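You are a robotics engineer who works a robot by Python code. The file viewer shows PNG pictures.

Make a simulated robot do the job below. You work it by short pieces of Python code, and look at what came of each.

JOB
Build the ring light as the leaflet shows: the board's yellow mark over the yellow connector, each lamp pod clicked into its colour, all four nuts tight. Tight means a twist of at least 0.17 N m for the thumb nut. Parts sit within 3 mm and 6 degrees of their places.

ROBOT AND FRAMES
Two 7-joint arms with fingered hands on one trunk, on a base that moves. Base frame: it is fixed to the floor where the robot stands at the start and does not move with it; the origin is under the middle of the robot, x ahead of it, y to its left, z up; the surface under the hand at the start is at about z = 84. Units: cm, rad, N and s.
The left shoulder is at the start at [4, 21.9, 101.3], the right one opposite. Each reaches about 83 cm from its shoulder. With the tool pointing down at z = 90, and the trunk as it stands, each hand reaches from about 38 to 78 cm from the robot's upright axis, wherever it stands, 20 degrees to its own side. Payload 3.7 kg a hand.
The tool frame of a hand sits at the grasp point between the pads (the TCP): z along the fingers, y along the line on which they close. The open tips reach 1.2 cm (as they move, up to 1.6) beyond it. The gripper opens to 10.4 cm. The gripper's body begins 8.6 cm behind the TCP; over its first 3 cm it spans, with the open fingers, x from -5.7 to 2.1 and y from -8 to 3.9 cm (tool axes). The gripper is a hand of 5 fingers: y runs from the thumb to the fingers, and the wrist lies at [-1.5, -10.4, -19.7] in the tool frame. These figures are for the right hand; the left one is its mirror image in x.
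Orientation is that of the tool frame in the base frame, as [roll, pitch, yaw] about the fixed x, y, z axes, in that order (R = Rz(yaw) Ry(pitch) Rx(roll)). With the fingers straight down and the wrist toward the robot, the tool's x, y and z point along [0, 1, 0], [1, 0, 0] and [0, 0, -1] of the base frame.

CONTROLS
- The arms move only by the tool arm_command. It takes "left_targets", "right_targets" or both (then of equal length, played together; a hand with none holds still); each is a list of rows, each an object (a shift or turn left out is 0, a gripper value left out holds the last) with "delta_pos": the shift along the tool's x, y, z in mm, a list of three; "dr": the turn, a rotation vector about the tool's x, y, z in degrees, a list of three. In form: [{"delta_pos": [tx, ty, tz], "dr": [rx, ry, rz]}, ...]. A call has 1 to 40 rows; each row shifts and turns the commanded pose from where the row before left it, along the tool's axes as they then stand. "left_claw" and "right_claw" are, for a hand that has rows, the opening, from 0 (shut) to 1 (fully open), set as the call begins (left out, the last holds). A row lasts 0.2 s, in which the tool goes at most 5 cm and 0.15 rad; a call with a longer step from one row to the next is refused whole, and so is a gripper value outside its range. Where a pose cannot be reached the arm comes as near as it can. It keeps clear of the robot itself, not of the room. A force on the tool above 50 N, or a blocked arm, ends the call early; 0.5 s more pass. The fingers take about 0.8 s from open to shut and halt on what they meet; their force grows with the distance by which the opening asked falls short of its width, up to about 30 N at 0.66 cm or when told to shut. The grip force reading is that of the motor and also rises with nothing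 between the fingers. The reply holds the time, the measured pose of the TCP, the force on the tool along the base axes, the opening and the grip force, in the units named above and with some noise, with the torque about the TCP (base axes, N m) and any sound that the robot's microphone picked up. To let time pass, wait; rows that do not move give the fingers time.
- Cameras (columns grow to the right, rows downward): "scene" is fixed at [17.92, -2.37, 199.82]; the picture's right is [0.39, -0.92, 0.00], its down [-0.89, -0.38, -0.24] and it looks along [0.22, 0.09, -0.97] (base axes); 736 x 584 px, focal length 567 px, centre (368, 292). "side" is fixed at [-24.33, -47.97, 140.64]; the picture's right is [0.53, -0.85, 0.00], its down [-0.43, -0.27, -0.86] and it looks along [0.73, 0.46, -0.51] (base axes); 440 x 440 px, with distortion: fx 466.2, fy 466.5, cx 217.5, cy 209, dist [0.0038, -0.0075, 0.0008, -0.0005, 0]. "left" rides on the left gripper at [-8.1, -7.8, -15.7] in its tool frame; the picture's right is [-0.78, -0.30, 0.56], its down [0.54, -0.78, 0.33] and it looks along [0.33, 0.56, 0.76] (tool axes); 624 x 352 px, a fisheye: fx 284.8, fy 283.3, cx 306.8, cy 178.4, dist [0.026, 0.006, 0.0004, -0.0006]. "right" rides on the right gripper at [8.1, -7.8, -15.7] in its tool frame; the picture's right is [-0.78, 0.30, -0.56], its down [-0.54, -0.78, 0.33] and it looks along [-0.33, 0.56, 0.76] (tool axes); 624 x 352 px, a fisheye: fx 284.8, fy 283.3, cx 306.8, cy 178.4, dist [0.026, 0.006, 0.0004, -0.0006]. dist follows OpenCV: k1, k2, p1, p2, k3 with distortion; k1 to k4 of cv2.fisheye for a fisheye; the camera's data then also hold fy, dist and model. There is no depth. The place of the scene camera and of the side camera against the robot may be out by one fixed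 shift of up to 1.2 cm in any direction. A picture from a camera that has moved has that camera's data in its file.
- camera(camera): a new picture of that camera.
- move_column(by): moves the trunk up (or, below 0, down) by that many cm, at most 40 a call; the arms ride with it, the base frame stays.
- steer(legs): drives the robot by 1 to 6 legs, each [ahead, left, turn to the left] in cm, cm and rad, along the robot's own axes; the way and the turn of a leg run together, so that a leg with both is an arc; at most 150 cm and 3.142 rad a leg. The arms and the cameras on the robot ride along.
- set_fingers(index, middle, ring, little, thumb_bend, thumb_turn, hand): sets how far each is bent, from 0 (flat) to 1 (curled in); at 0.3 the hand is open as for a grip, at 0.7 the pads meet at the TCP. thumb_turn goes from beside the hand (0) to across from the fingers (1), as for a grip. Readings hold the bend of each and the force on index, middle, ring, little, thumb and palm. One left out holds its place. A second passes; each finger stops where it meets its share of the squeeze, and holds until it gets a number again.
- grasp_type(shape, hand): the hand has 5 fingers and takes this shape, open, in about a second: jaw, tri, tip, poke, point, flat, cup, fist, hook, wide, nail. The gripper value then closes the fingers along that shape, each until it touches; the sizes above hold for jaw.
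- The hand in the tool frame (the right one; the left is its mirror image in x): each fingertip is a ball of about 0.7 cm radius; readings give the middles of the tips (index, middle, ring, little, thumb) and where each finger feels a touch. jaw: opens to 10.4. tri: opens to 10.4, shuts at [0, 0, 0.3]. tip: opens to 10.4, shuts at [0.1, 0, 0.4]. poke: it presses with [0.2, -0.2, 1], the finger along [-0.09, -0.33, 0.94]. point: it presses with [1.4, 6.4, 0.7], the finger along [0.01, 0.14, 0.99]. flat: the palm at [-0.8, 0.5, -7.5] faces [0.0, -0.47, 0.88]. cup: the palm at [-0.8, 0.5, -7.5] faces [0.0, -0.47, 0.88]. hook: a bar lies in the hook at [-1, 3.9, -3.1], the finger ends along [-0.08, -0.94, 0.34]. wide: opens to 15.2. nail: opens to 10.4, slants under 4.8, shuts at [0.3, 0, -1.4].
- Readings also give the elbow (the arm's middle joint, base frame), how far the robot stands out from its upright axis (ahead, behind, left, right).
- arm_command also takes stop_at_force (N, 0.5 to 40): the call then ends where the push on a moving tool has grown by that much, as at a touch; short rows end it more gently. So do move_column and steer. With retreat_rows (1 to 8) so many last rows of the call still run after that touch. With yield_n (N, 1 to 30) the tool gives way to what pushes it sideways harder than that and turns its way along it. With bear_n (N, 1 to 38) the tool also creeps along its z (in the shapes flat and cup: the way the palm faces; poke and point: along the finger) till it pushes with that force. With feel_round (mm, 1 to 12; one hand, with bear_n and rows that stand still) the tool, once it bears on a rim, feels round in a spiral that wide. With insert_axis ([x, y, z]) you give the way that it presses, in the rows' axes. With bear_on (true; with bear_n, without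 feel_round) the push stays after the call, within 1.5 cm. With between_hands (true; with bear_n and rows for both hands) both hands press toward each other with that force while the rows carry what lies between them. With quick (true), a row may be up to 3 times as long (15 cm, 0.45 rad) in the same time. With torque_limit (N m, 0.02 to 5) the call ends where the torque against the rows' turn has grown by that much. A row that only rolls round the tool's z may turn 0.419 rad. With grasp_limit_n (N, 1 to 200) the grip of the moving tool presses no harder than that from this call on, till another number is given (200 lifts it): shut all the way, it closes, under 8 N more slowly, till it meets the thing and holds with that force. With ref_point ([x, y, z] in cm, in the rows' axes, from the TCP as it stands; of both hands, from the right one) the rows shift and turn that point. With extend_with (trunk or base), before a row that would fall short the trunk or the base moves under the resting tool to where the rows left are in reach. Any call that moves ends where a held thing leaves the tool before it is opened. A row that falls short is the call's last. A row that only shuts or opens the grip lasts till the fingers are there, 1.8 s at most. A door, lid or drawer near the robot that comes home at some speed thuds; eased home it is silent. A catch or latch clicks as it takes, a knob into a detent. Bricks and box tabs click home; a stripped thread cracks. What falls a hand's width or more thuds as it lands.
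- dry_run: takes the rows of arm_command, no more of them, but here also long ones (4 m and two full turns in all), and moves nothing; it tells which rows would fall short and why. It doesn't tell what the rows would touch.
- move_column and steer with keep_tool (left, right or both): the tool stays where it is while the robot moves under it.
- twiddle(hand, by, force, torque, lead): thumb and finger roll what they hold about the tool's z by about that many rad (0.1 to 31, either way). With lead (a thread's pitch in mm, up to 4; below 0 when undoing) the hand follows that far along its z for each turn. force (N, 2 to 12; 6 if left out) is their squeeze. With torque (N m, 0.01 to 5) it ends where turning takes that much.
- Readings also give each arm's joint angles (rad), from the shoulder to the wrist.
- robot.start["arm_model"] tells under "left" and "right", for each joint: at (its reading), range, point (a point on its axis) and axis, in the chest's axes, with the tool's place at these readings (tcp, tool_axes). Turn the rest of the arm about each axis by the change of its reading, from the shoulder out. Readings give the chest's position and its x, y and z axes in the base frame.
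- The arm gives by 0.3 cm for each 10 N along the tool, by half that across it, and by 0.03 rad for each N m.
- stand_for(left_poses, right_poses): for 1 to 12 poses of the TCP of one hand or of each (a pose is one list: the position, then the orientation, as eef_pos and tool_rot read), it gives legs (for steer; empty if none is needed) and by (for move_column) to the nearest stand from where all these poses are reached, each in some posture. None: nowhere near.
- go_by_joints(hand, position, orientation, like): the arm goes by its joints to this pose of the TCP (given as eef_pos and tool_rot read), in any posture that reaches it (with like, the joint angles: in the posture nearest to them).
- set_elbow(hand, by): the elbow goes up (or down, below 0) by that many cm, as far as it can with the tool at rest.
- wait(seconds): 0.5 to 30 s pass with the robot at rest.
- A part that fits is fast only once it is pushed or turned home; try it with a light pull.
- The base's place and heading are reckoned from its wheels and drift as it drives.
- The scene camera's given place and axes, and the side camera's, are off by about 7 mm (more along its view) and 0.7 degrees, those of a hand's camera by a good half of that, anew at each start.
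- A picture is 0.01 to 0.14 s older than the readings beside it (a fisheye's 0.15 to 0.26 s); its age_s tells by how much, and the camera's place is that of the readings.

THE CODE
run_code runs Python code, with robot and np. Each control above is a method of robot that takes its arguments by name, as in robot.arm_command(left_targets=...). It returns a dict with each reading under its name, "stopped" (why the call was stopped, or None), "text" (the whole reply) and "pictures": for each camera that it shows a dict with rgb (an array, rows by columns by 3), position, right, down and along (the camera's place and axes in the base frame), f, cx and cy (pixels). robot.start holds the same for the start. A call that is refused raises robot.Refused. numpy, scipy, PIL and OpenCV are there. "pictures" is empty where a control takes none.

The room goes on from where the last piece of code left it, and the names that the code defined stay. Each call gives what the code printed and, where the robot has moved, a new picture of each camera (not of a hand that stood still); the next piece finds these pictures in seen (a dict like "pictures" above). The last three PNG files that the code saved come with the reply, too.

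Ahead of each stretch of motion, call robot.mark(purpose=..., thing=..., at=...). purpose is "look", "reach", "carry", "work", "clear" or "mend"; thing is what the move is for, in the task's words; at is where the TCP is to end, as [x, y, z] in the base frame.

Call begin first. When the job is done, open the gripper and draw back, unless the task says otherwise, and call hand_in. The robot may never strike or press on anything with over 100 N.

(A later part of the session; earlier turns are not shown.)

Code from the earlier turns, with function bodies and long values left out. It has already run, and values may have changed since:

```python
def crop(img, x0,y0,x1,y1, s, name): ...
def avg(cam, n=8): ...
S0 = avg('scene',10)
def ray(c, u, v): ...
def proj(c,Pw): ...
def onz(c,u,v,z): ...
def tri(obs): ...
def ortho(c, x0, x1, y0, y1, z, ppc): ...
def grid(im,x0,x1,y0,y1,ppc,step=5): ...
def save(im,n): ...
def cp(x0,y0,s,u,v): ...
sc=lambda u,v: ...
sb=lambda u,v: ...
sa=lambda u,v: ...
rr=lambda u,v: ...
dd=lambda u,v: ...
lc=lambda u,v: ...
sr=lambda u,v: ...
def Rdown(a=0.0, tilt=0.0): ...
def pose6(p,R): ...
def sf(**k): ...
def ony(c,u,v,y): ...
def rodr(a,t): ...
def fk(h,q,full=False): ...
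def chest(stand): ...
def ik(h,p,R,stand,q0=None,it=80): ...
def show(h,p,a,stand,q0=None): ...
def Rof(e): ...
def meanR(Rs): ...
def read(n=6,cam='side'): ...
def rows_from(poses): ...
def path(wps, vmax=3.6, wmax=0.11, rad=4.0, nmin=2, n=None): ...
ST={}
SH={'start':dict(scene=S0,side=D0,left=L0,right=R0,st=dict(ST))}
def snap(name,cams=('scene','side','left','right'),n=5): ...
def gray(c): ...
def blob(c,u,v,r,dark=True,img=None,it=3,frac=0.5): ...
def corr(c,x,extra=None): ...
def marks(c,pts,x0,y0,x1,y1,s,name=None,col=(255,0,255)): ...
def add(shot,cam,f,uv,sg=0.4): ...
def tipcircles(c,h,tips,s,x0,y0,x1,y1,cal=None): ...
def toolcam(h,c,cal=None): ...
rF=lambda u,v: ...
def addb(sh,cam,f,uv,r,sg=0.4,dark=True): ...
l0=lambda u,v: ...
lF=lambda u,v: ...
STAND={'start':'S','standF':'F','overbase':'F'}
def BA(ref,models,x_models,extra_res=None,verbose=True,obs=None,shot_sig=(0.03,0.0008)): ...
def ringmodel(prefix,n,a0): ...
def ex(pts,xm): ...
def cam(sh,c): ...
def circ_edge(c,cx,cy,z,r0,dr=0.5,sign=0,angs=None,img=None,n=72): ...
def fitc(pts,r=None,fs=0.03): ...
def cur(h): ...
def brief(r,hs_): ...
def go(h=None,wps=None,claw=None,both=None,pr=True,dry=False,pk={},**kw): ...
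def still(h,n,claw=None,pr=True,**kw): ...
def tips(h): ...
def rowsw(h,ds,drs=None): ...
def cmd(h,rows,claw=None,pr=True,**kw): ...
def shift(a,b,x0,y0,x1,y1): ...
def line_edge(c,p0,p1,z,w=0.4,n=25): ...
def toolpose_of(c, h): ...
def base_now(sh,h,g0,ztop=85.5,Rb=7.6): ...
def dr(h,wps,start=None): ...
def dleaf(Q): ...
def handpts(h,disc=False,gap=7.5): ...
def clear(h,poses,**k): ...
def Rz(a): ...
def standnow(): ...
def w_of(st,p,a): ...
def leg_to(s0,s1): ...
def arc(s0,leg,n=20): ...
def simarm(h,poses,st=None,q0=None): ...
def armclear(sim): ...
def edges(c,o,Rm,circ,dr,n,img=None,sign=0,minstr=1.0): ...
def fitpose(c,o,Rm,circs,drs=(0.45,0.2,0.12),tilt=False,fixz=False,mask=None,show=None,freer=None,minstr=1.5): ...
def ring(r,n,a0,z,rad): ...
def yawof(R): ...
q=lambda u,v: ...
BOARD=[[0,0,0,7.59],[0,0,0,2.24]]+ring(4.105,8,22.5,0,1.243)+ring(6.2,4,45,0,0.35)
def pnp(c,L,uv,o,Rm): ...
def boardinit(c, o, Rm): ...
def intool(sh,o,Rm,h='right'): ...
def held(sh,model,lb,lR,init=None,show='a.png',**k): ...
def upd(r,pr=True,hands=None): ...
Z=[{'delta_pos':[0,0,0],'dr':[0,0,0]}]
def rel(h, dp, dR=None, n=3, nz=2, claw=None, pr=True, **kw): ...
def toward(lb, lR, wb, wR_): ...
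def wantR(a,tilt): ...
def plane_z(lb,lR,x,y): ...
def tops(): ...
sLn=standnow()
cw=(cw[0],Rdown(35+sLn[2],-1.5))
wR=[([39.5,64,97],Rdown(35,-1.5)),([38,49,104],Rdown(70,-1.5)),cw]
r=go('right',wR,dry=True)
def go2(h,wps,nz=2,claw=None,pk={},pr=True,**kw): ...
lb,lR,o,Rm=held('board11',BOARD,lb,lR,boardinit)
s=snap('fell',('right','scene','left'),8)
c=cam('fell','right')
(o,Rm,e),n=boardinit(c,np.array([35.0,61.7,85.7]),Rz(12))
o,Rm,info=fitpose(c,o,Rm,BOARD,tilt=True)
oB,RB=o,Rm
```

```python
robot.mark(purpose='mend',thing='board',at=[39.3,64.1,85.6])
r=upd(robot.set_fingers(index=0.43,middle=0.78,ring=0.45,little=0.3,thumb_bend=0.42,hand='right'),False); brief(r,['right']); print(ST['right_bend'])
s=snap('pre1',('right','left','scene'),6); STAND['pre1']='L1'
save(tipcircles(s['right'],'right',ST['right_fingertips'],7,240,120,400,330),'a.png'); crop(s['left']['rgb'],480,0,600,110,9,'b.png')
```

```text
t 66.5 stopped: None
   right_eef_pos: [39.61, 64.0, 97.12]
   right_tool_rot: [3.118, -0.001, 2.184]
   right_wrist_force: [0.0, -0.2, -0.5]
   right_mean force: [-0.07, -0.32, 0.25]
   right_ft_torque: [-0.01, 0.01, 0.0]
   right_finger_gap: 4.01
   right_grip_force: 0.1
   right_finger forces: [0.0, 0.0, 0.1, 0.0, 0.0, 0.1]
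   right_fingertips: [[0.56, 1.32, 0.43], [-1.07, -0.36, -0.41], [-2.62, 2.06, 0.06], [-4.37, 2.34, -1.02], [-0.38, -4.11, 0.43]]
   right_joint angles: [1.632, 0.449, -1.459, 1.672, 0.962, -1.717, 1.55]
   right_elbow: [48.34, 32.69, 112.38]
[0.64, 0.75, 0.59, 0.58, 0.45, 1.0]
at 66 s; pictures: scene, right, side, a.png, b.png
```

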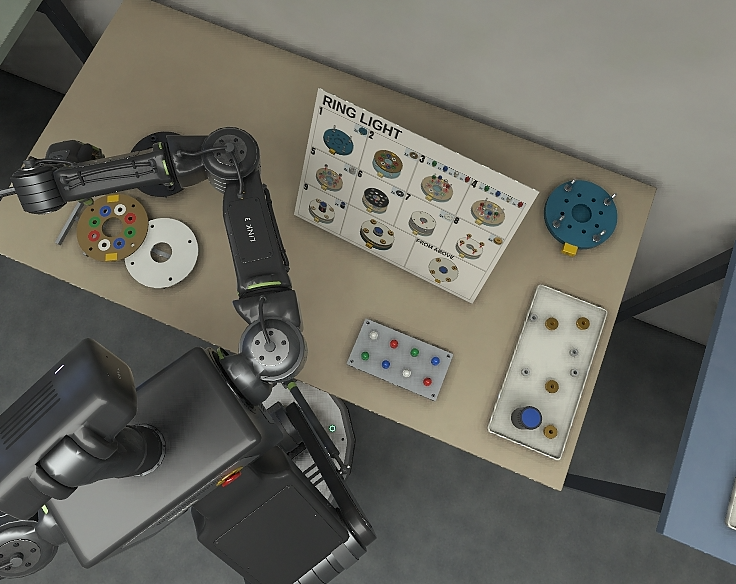

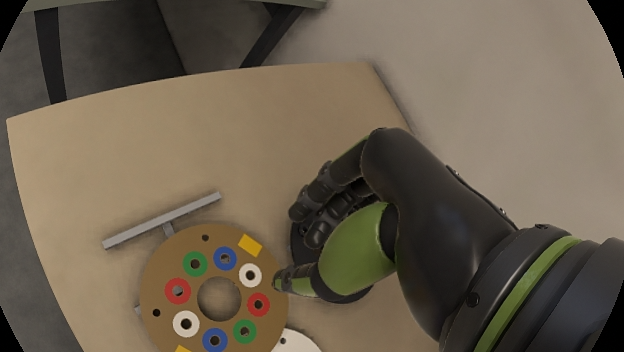

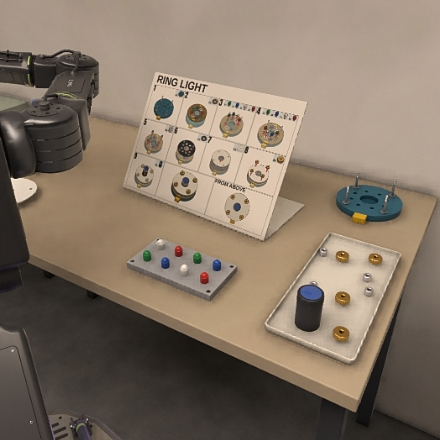

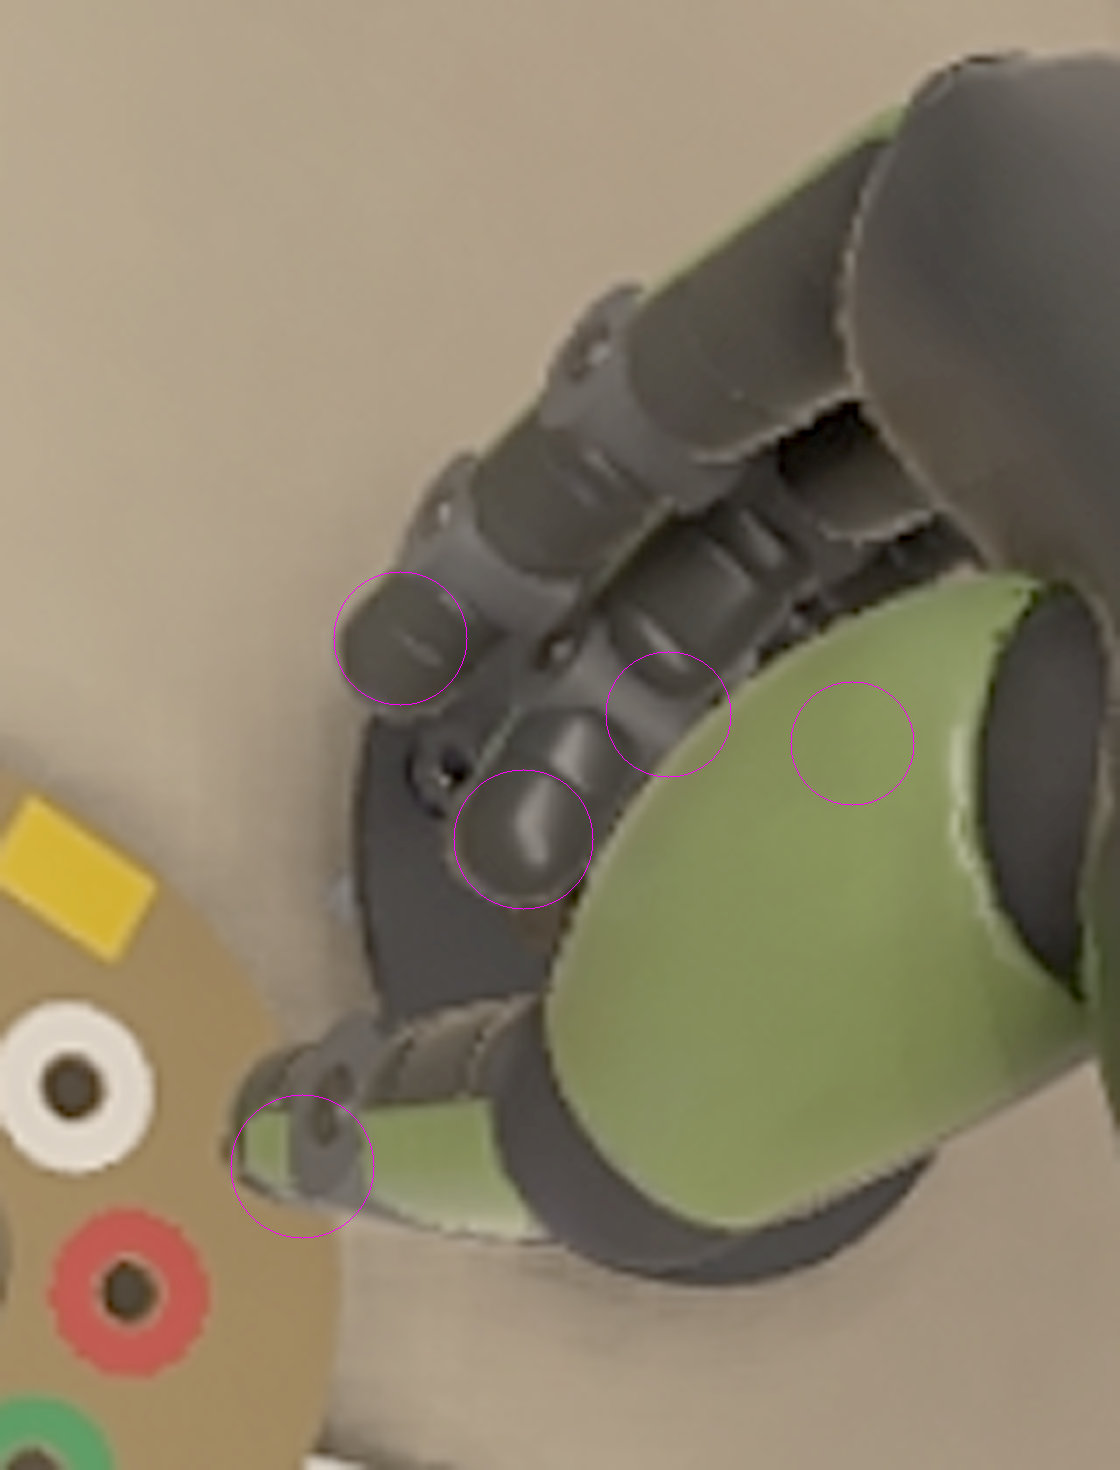

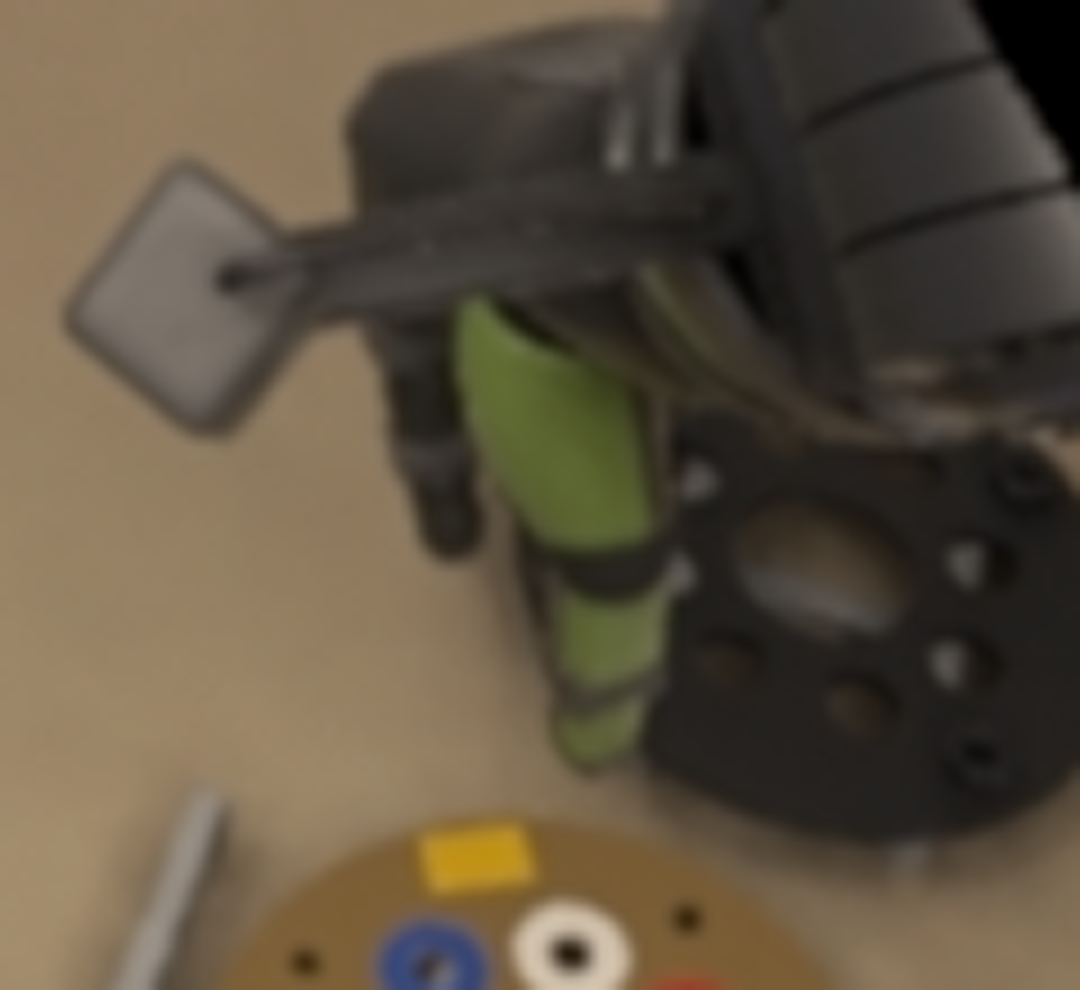

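```python
r=upd(robot.set_fingers(index=0.43,middle=0.83,ring=0.45,little=0.3,hand='right'),False); brief(r,['right']); print(ST['right_bend'])
def onx(c,u,v,x):
    d=ray(c,u,v); return c['position']+d*(x-c['position'][0])/d[0]
tc=toolcam('right',SH['pre1']['right'])
print('pre1 index PIP',onx(tc,*cp(240,120,7,590,345),1.55),'DIP',onx(tc,*cp(240,120,7,440,510),1.45),'middle DIP',onx(tc,*cp(240,120,7,556,648),-0.25),'thumb IP',onx(tc,*cp(240,120,7,328,1108),0.65))
s=snap('pre2',('right','left'),6); STAND['pre2']='L1'
save(tipcircles(s['right'],'right',ST['right_fingertips'],7,240,120,400,330),'a.png')
```

```text
t 67.8 stopped: None
   right_eef_pos: [39.61, 64.0, 97.12]
   right_tool_rot: [3.118, -0.001, 2.184]
   right_wrist_force: [-0.2, -0.2, 1.0]
   right_mean force: [-0.14, -0.09, 0.05]
   right_ft_torque: [0.0, 0.02, 0.0]
   right_finger_gap: 5.3
   right_grip_force: 0.0
   right_finger forces: [0.0, 0.0, 0.1, 0.1, 0.0, 0.1]
   right_fingertips: [[0.49, 2.27, 0.49], [-0.92, -1.1, -1.32], [-2.65, 3.65, -0.01], [-4.05, 4.43, -1.41], [-0.46, -4.47, 0.3]]
   right_joint angles: [1.632, 0.449, -1.459, 1.672, 0.962, -1.717, 1.55]
   right_elbow: [48.34, 32.69, 112.38]
[0.57, 0.79, 0.48, 0.45, 0.44, 1.0]
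pre1 index PIP [ 1.55   2.807 -3.391] DIP [ 1.45   1.753 -1.351] middle DIP [-0.25   1.176 -1.3  ] thumb IP [ 0.65  -4.043 -1.664]
at 68 s; pictures: scene, right, side, a.png
```

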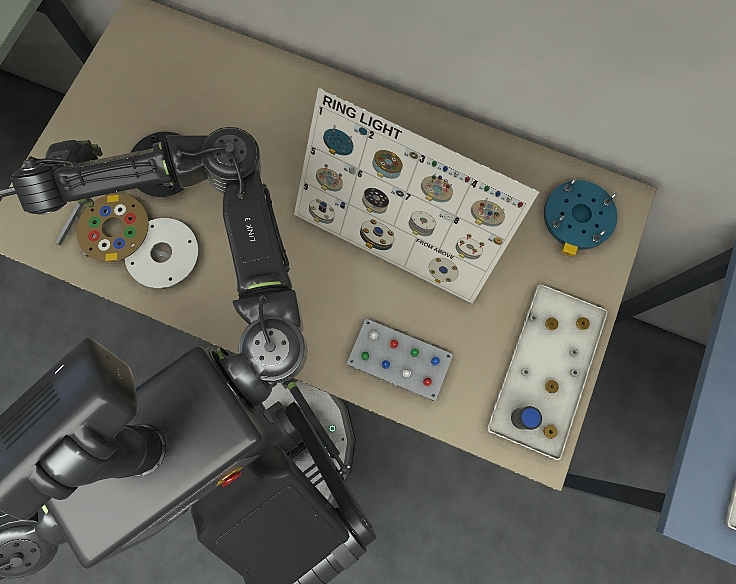

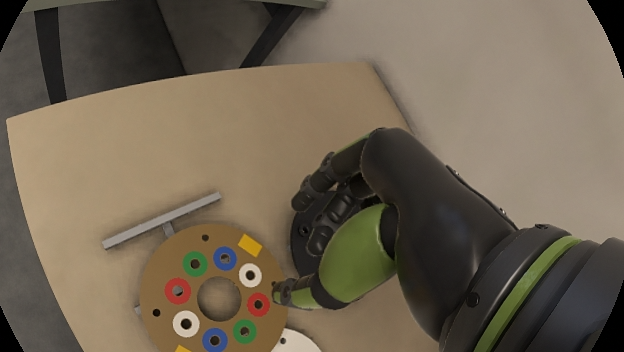

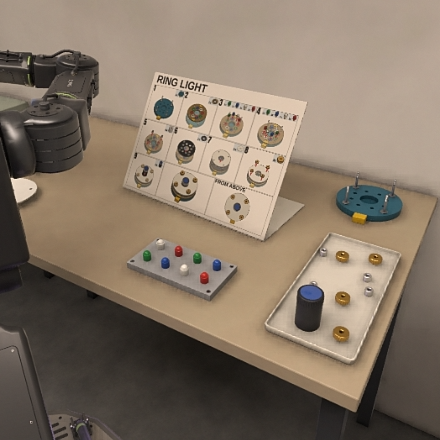

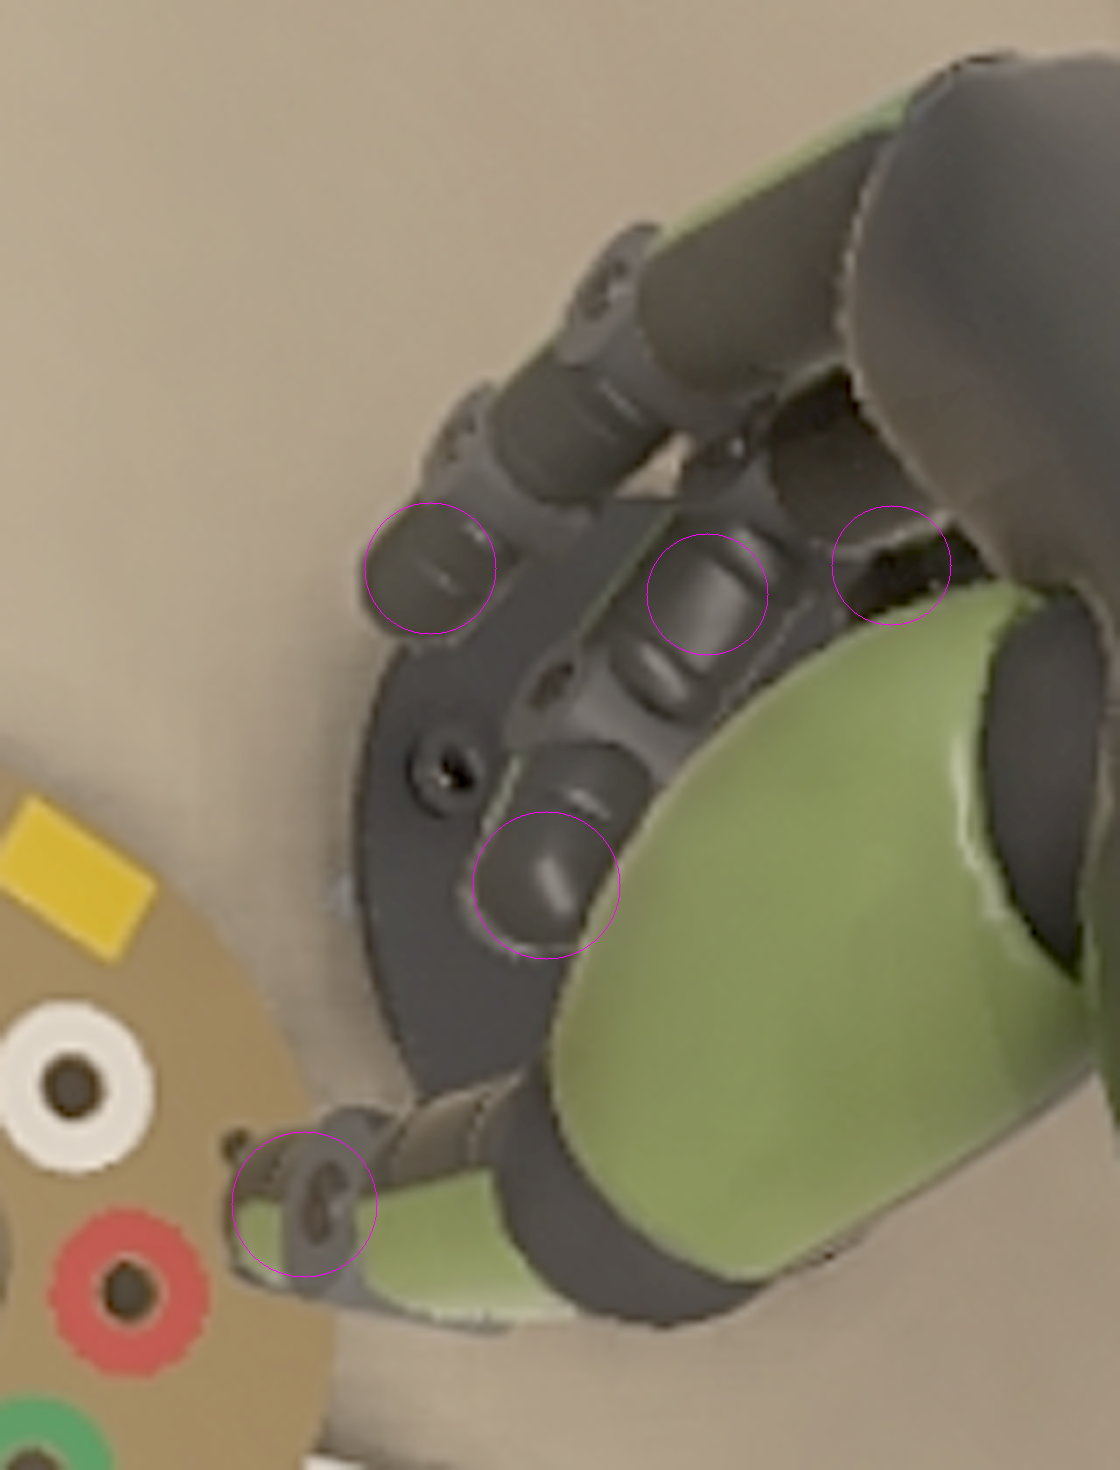

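```python
r=upd(robot.wait(seconds=0.6),False); print(r['time'],ST['right_bend'],ST['right_fingertips'])
s=snap('pre3',('right',),6); STAND['pre3']='L1'
save(tipcircles(s['right'],'right',ST['right_fingertips'],7,240,120,400,330),'a.png')
```

```text
68.4 [0.52, 0.81, 0.45, 0.38, 0.43, 1.0] [[0.6, 2.98, 0.51], [-0.89, -1.26, -1.71], [-2.68, 4.05, 0.09], [-4.18, 5.1, -1.64], [-0.54, -4.45, 0.29]]
at 68 s; pictures: scene, right, side, a.png
```

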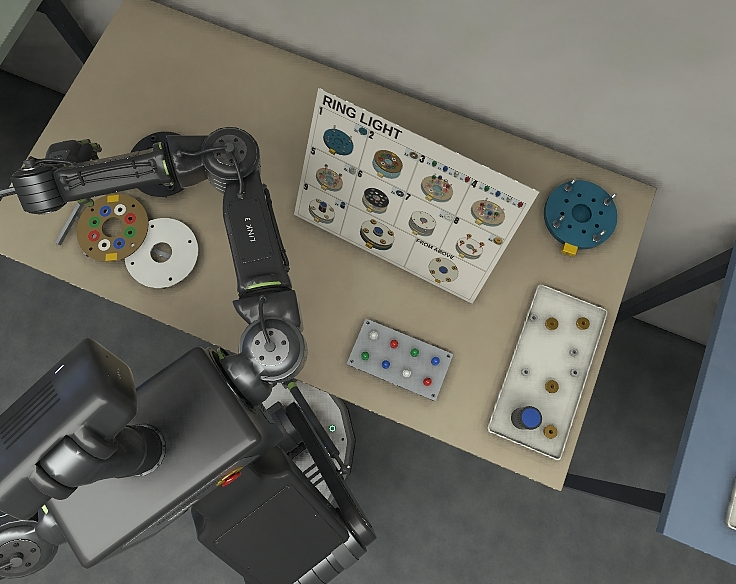

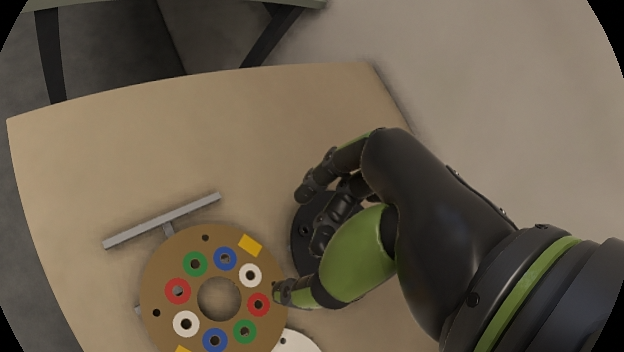

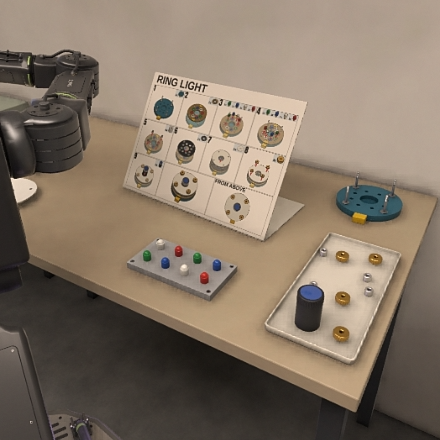

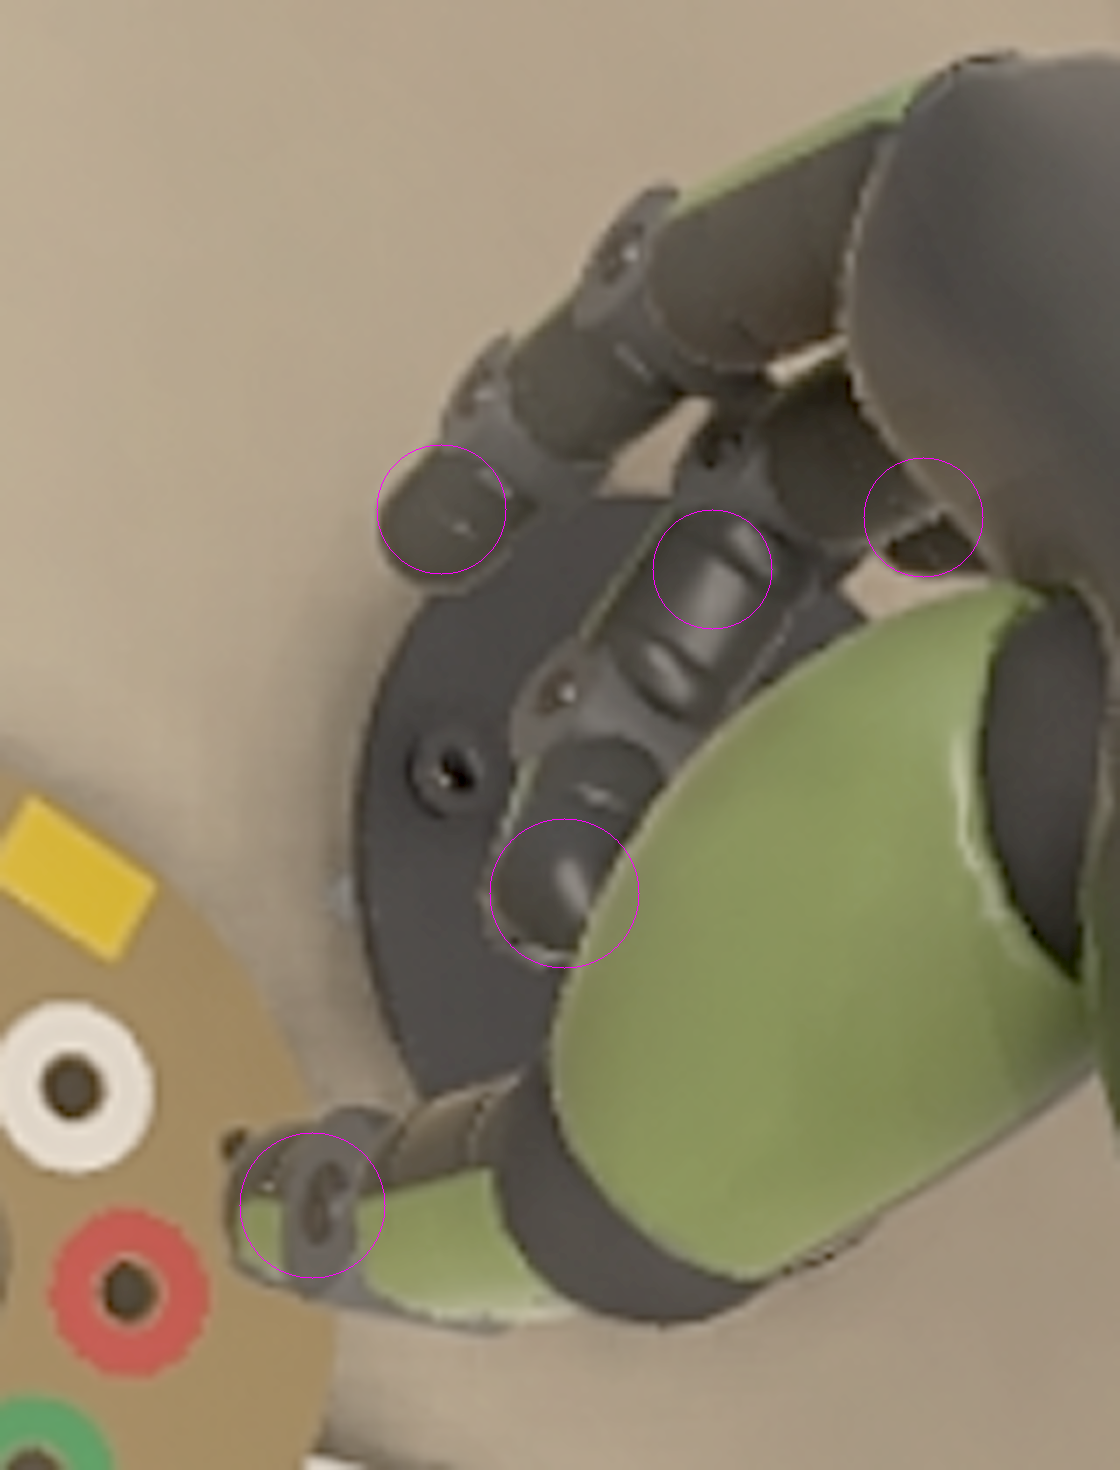

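```python
r=upd(robot.grasp_type(shape='tri',hand='right'),False); print(r['time'],ST['right_fingertips'])
WB=np.array([0.1,-4.95,0.02]); 
def tool_for(o,Rm,wb,wR_): Rt=Rm@wR_.T; return o-Rt@wb,Rt
wR_=wantR(17.7,-1.8)
pt,Rt=tool_for(oB,RB,WB,wR_); print(pt,Rt[:,2])
go2('right',[(pt+[0,0,4],Rt),(pt+[0,0,1.7],Rt)],claw=0.62,grasp_limit_n=12,pk=dict(vmax=2.5,rad=1.5))
s=snap('board12',('right',),4); STAND['board12']='L1'
lb,lR,o,Rm=held('board12',BOARD,WB+[0,0,1.7],wR_,boardinit); tops()
```

```text
69.3 [[0.77, 5.57, 0.38], [-0.95, 5.22, 0.52], [-2.45, -0.74, -5.05], [-3.63, -0.9, -5.71], [0.02, -5.92, 0.25]]
[38.846 64.709 85.763] [ 0.014 -0.031 -0.999]
t 71.2 stopped: None
   right_eef_pos: [38.71, 64.88, 87.53]
   right_tool_rot: [-3.128, 0.031, 2.355]
   right_wrist_force: [-0.4, -0.6, -0.3]
   right_mean force: [0.33, 0.19, 0.33]
   right_ft_torque: [-0.06, 0.0, 0.02]
   right_finger_gap: 6.52
   right_grip_force: 0.0
   right_finger forces: [0.1, 0.0, 0.0, 0.0, 0.0, 0.1]
   right_fingertips: [[0.78, 3.91, 0.41], [-0.86, 3.98, 0.38], [-2.47, -0.86, -5.47], [-3.7, -0.74, -6.13], [0.06, -3.95, 0.25]]
   right_joint angles: [1.473, 0.454, -1.545, 1.656, 0.85, -1.513, 1.459]
   right_elbow: [48.24, 32.3, 107.72]
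  >> right joints allow a turn about the tool's z of: [1.745, -2.443]
held: world [35.189 61.078 85.786] yaw 27.38 n [0.009 0.054 0.998] fit 0.01 268 / 304 | in tool [-0.105 -5.112  1.841] [ 0.     0.028 -1.   ] [-0.3    0.954  0.027]
top at index 2.06 middle 2.06 ring 2.04 thumb 1.91
at 71 s; pictures: scene, right, side, a.png
```

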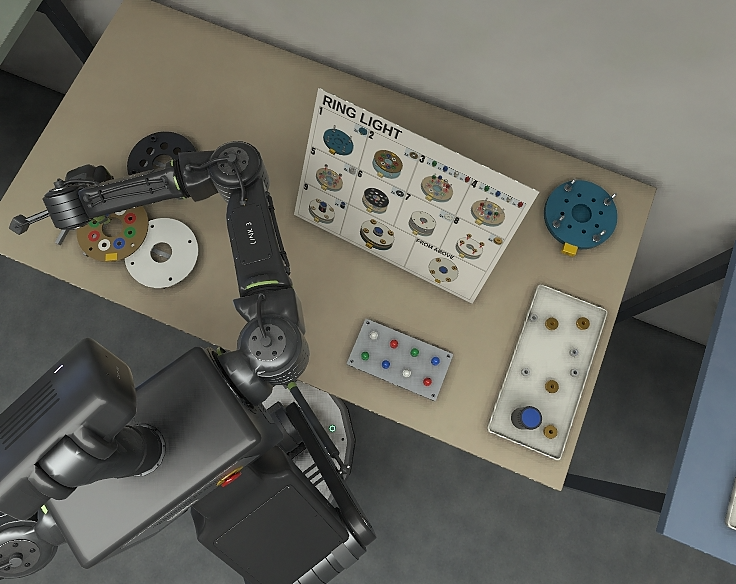

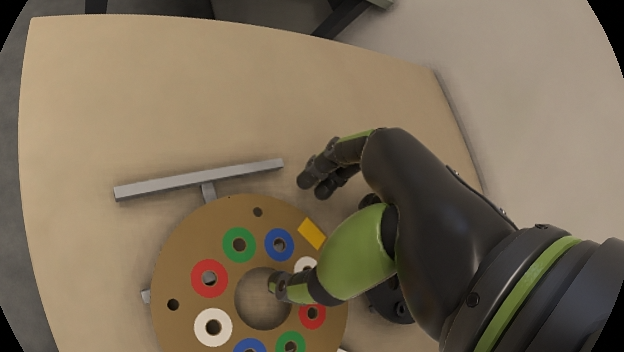

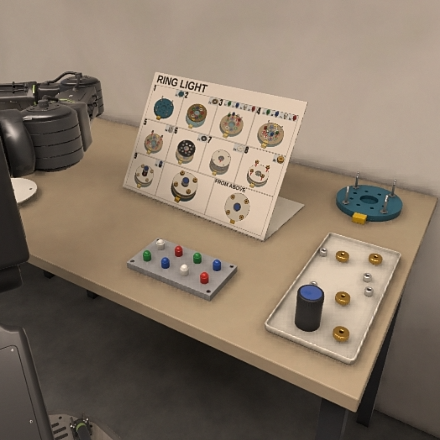

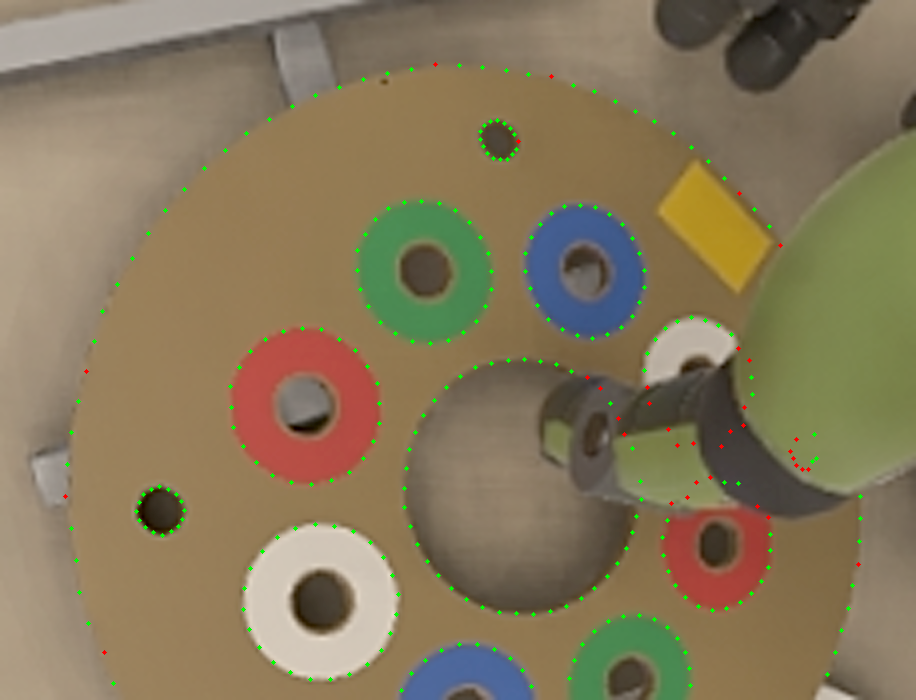

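```python
WB=np.array([0.03,-4.95,-0.09]); wR_=wantR(17.7,-2.6)
dp,dR=toward(lb,lR,WB,wR_)
rel('right',dp,dR,n=5,stop_at_force=4,pr=False); print(ST['stopped'],ST.get('right_touch'))
s=snap('board13',('right',),4); STAND['board13']='L1'
lb,lR,o,Rm=held('board13',BOARD,WB,wR_,boardinit); tops()
dp,dR=toward(lb,lR,WB,wR_); print(dp)
if np.abs(dp).max()<0.25:
    cmd('right',[{'delta_pos':[float(v) for v in dp*10],'dr':[0,0,0]}]+Z*5,claw=0.0,grasp_limit_n=12)
    s=snap('board14',('right',),4); STAND['board14']='L1'
    lb,lR,o,Rm=held('board14',BOARD,lb,lR,boardinit); tops()
```

```text
None None
held: world [35.209 61.034 85.732] yaw 27.42 n [0.007 0.053 0.999] fit 0.01 253 / 282 | in tool [ 0.172 -5.061 -0.283] [ 0.001  0.046 -0.999] [-0.306  0.951  0.043]
top at index 0.07 middle 0.06 ring 0.04 thumb -0.18
[ 0.133 -0.111 -0.192]
t 74.5 stopped: None
   right_eef_pos: [38.65, 64.52, 85.69]
   right_tool_rot: [3.137, 0.033, 2.362]
   right_wrist_force: [0.0, 0.5, 0.2]
   right_mean force: [0.12, 0.32, 0.0]
   right_ft_torque: [-0.01, -0.04, 0.01]
   right_finger_gap: 4.68
   right_grip_force: 12.3
   right_finger forces: [5.8, 5.8, 0.0, 0.1, 11.6, 0.0]
   right_fingertips: [[0.95, 2.96, 0.44], [-0.85, 2.99, 0.37], [-2.52, -0.79, -6.22], [-3.66, -0.76, -6.72], [-0.06, -3.26, 0.31]]
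   right_touch: [[0.82, 2.49, 0.37], [-0.78, 2.5, 0.35], -, -, [0.13, -2.83, 0.29]]
   right_joint angles: [1.438, 0.461, -1.564, 1.674, 0.794, -1.492, 1.482]
   right_elbow: [48.62, 32.44, 107.04]
  >> right joints allow a turn about the tool's z of: [1.92, -2.618]
held: world [35.101 61.127 85.801] yaw 27.02 n [0.006 0.051 0.999] fit 0.01 258 / 291 | in tool [ 0.082 -5.017 -0.116] [-0.     0.045 -0.999] [-0.313  0.949  0.042]
top at index 0.23 middle 0.22 ring 0.20 thumb -0.01
at 74 s; pictures: scene, right, side, a.png
```

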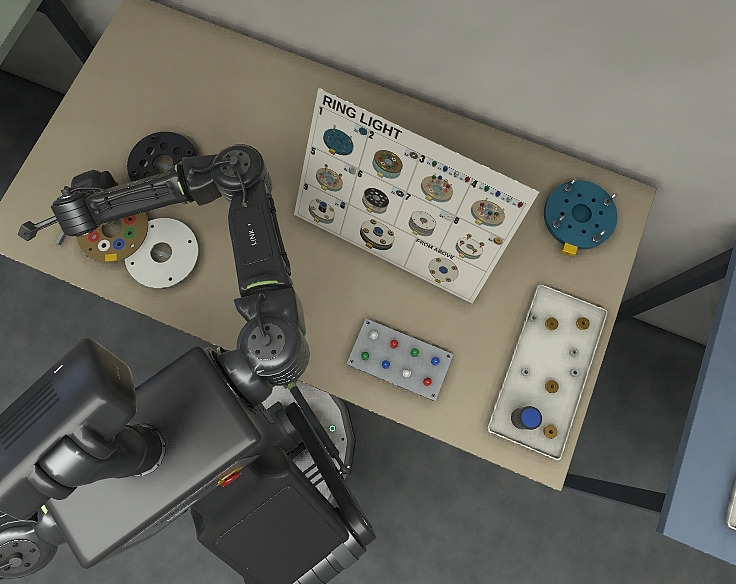

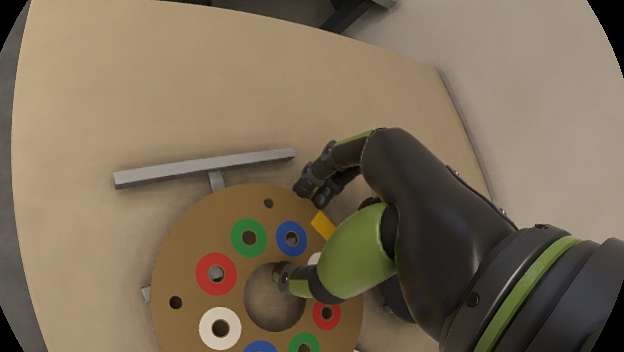

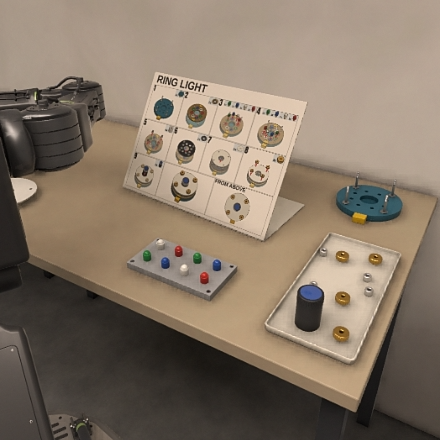

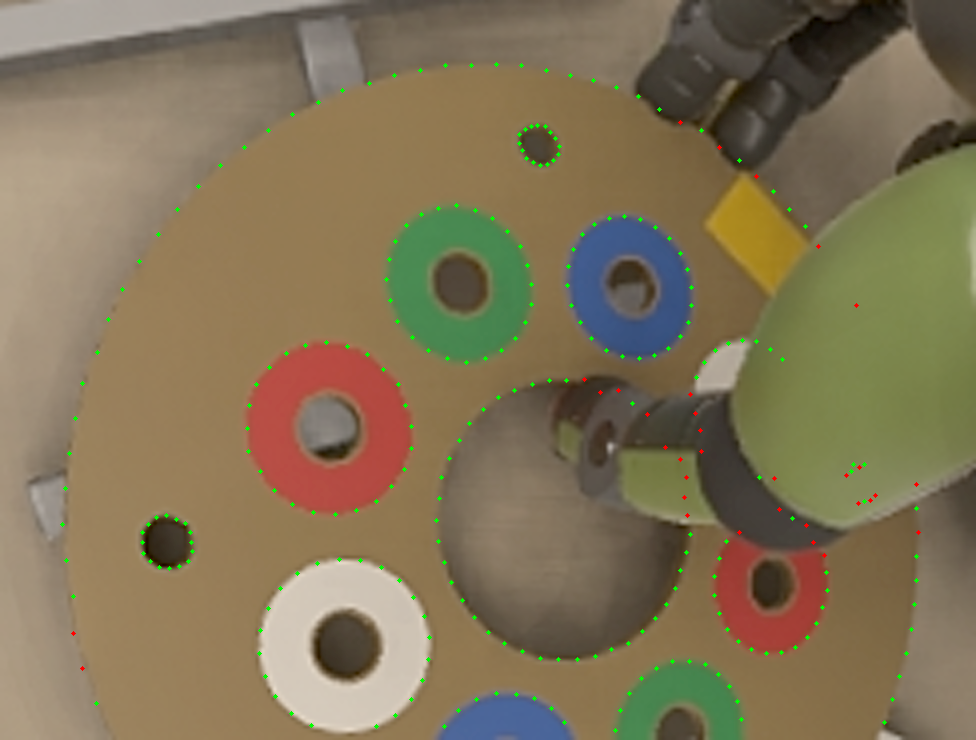

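```python
robot.mark(purpose='carry',thing='board',at=[81.5,-26,92])
cmd('right',rowsw('right',[[0,0,.2],[0,0,.45],[0,0,.5],[0,0,.3],[0,0,.1],[0,0,0],[0,0,0]]),pr=False); print(ST['time'],ST['stopped'],ST['right_finger forces'])
def chk(name,model=None,init=boardinit,n=4,**k):
    global lb,lR,o,Rm
    snap(name,('right',),n); STAND[name]=CURST
    lb,lR,o,Rm=held(name,model or BOARD,lb,lR,init,**k); tops()
CURST='L1'
chk('board15')
r=upd(robot.wait(seconds=1.5),False); print(ST['time'],ST['stopped'],ST['right_finger forces'],ST.get('right_mean force'))
chk('board16')
```

```text
76.1 stopped in row 6 (right hand): the held thing left the tool; the commanded pose is now the measured one [0.1, 0.0, 0.0, 0.1, 0.0, 0.0]
held: world [34.947 60.94  85.831] yaw 25.35 n [0.008 0.054 0.999] fit 0.01 285 / 308 | in tool [ 0.216 -5.351  1.497] [ 0.001  0.047 -0.999] [-0.339  0.94   0.044]
top at index 1.88 middle 1.87 ring 1.85 thumb 1.62
78.2 None [0.0, 0.0, 0.1, 0.0, 0.0, 0.0] [0.04, -0.16, 0.02]
held: world [34.943 60.942 85.837] yaw 25.35 n [0.008 0.054 0.999] fit 0.008 302 / 315 | in tool [ 0.213 -5.347  1.491] [ 0.001  0.048 -0.999] [-0.339  0.94   0.045]
top at index 1.87 middle 1.87 ring 1.85 thumb 1.62
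at 78 s; pictures: scene, right, side, a.png
```

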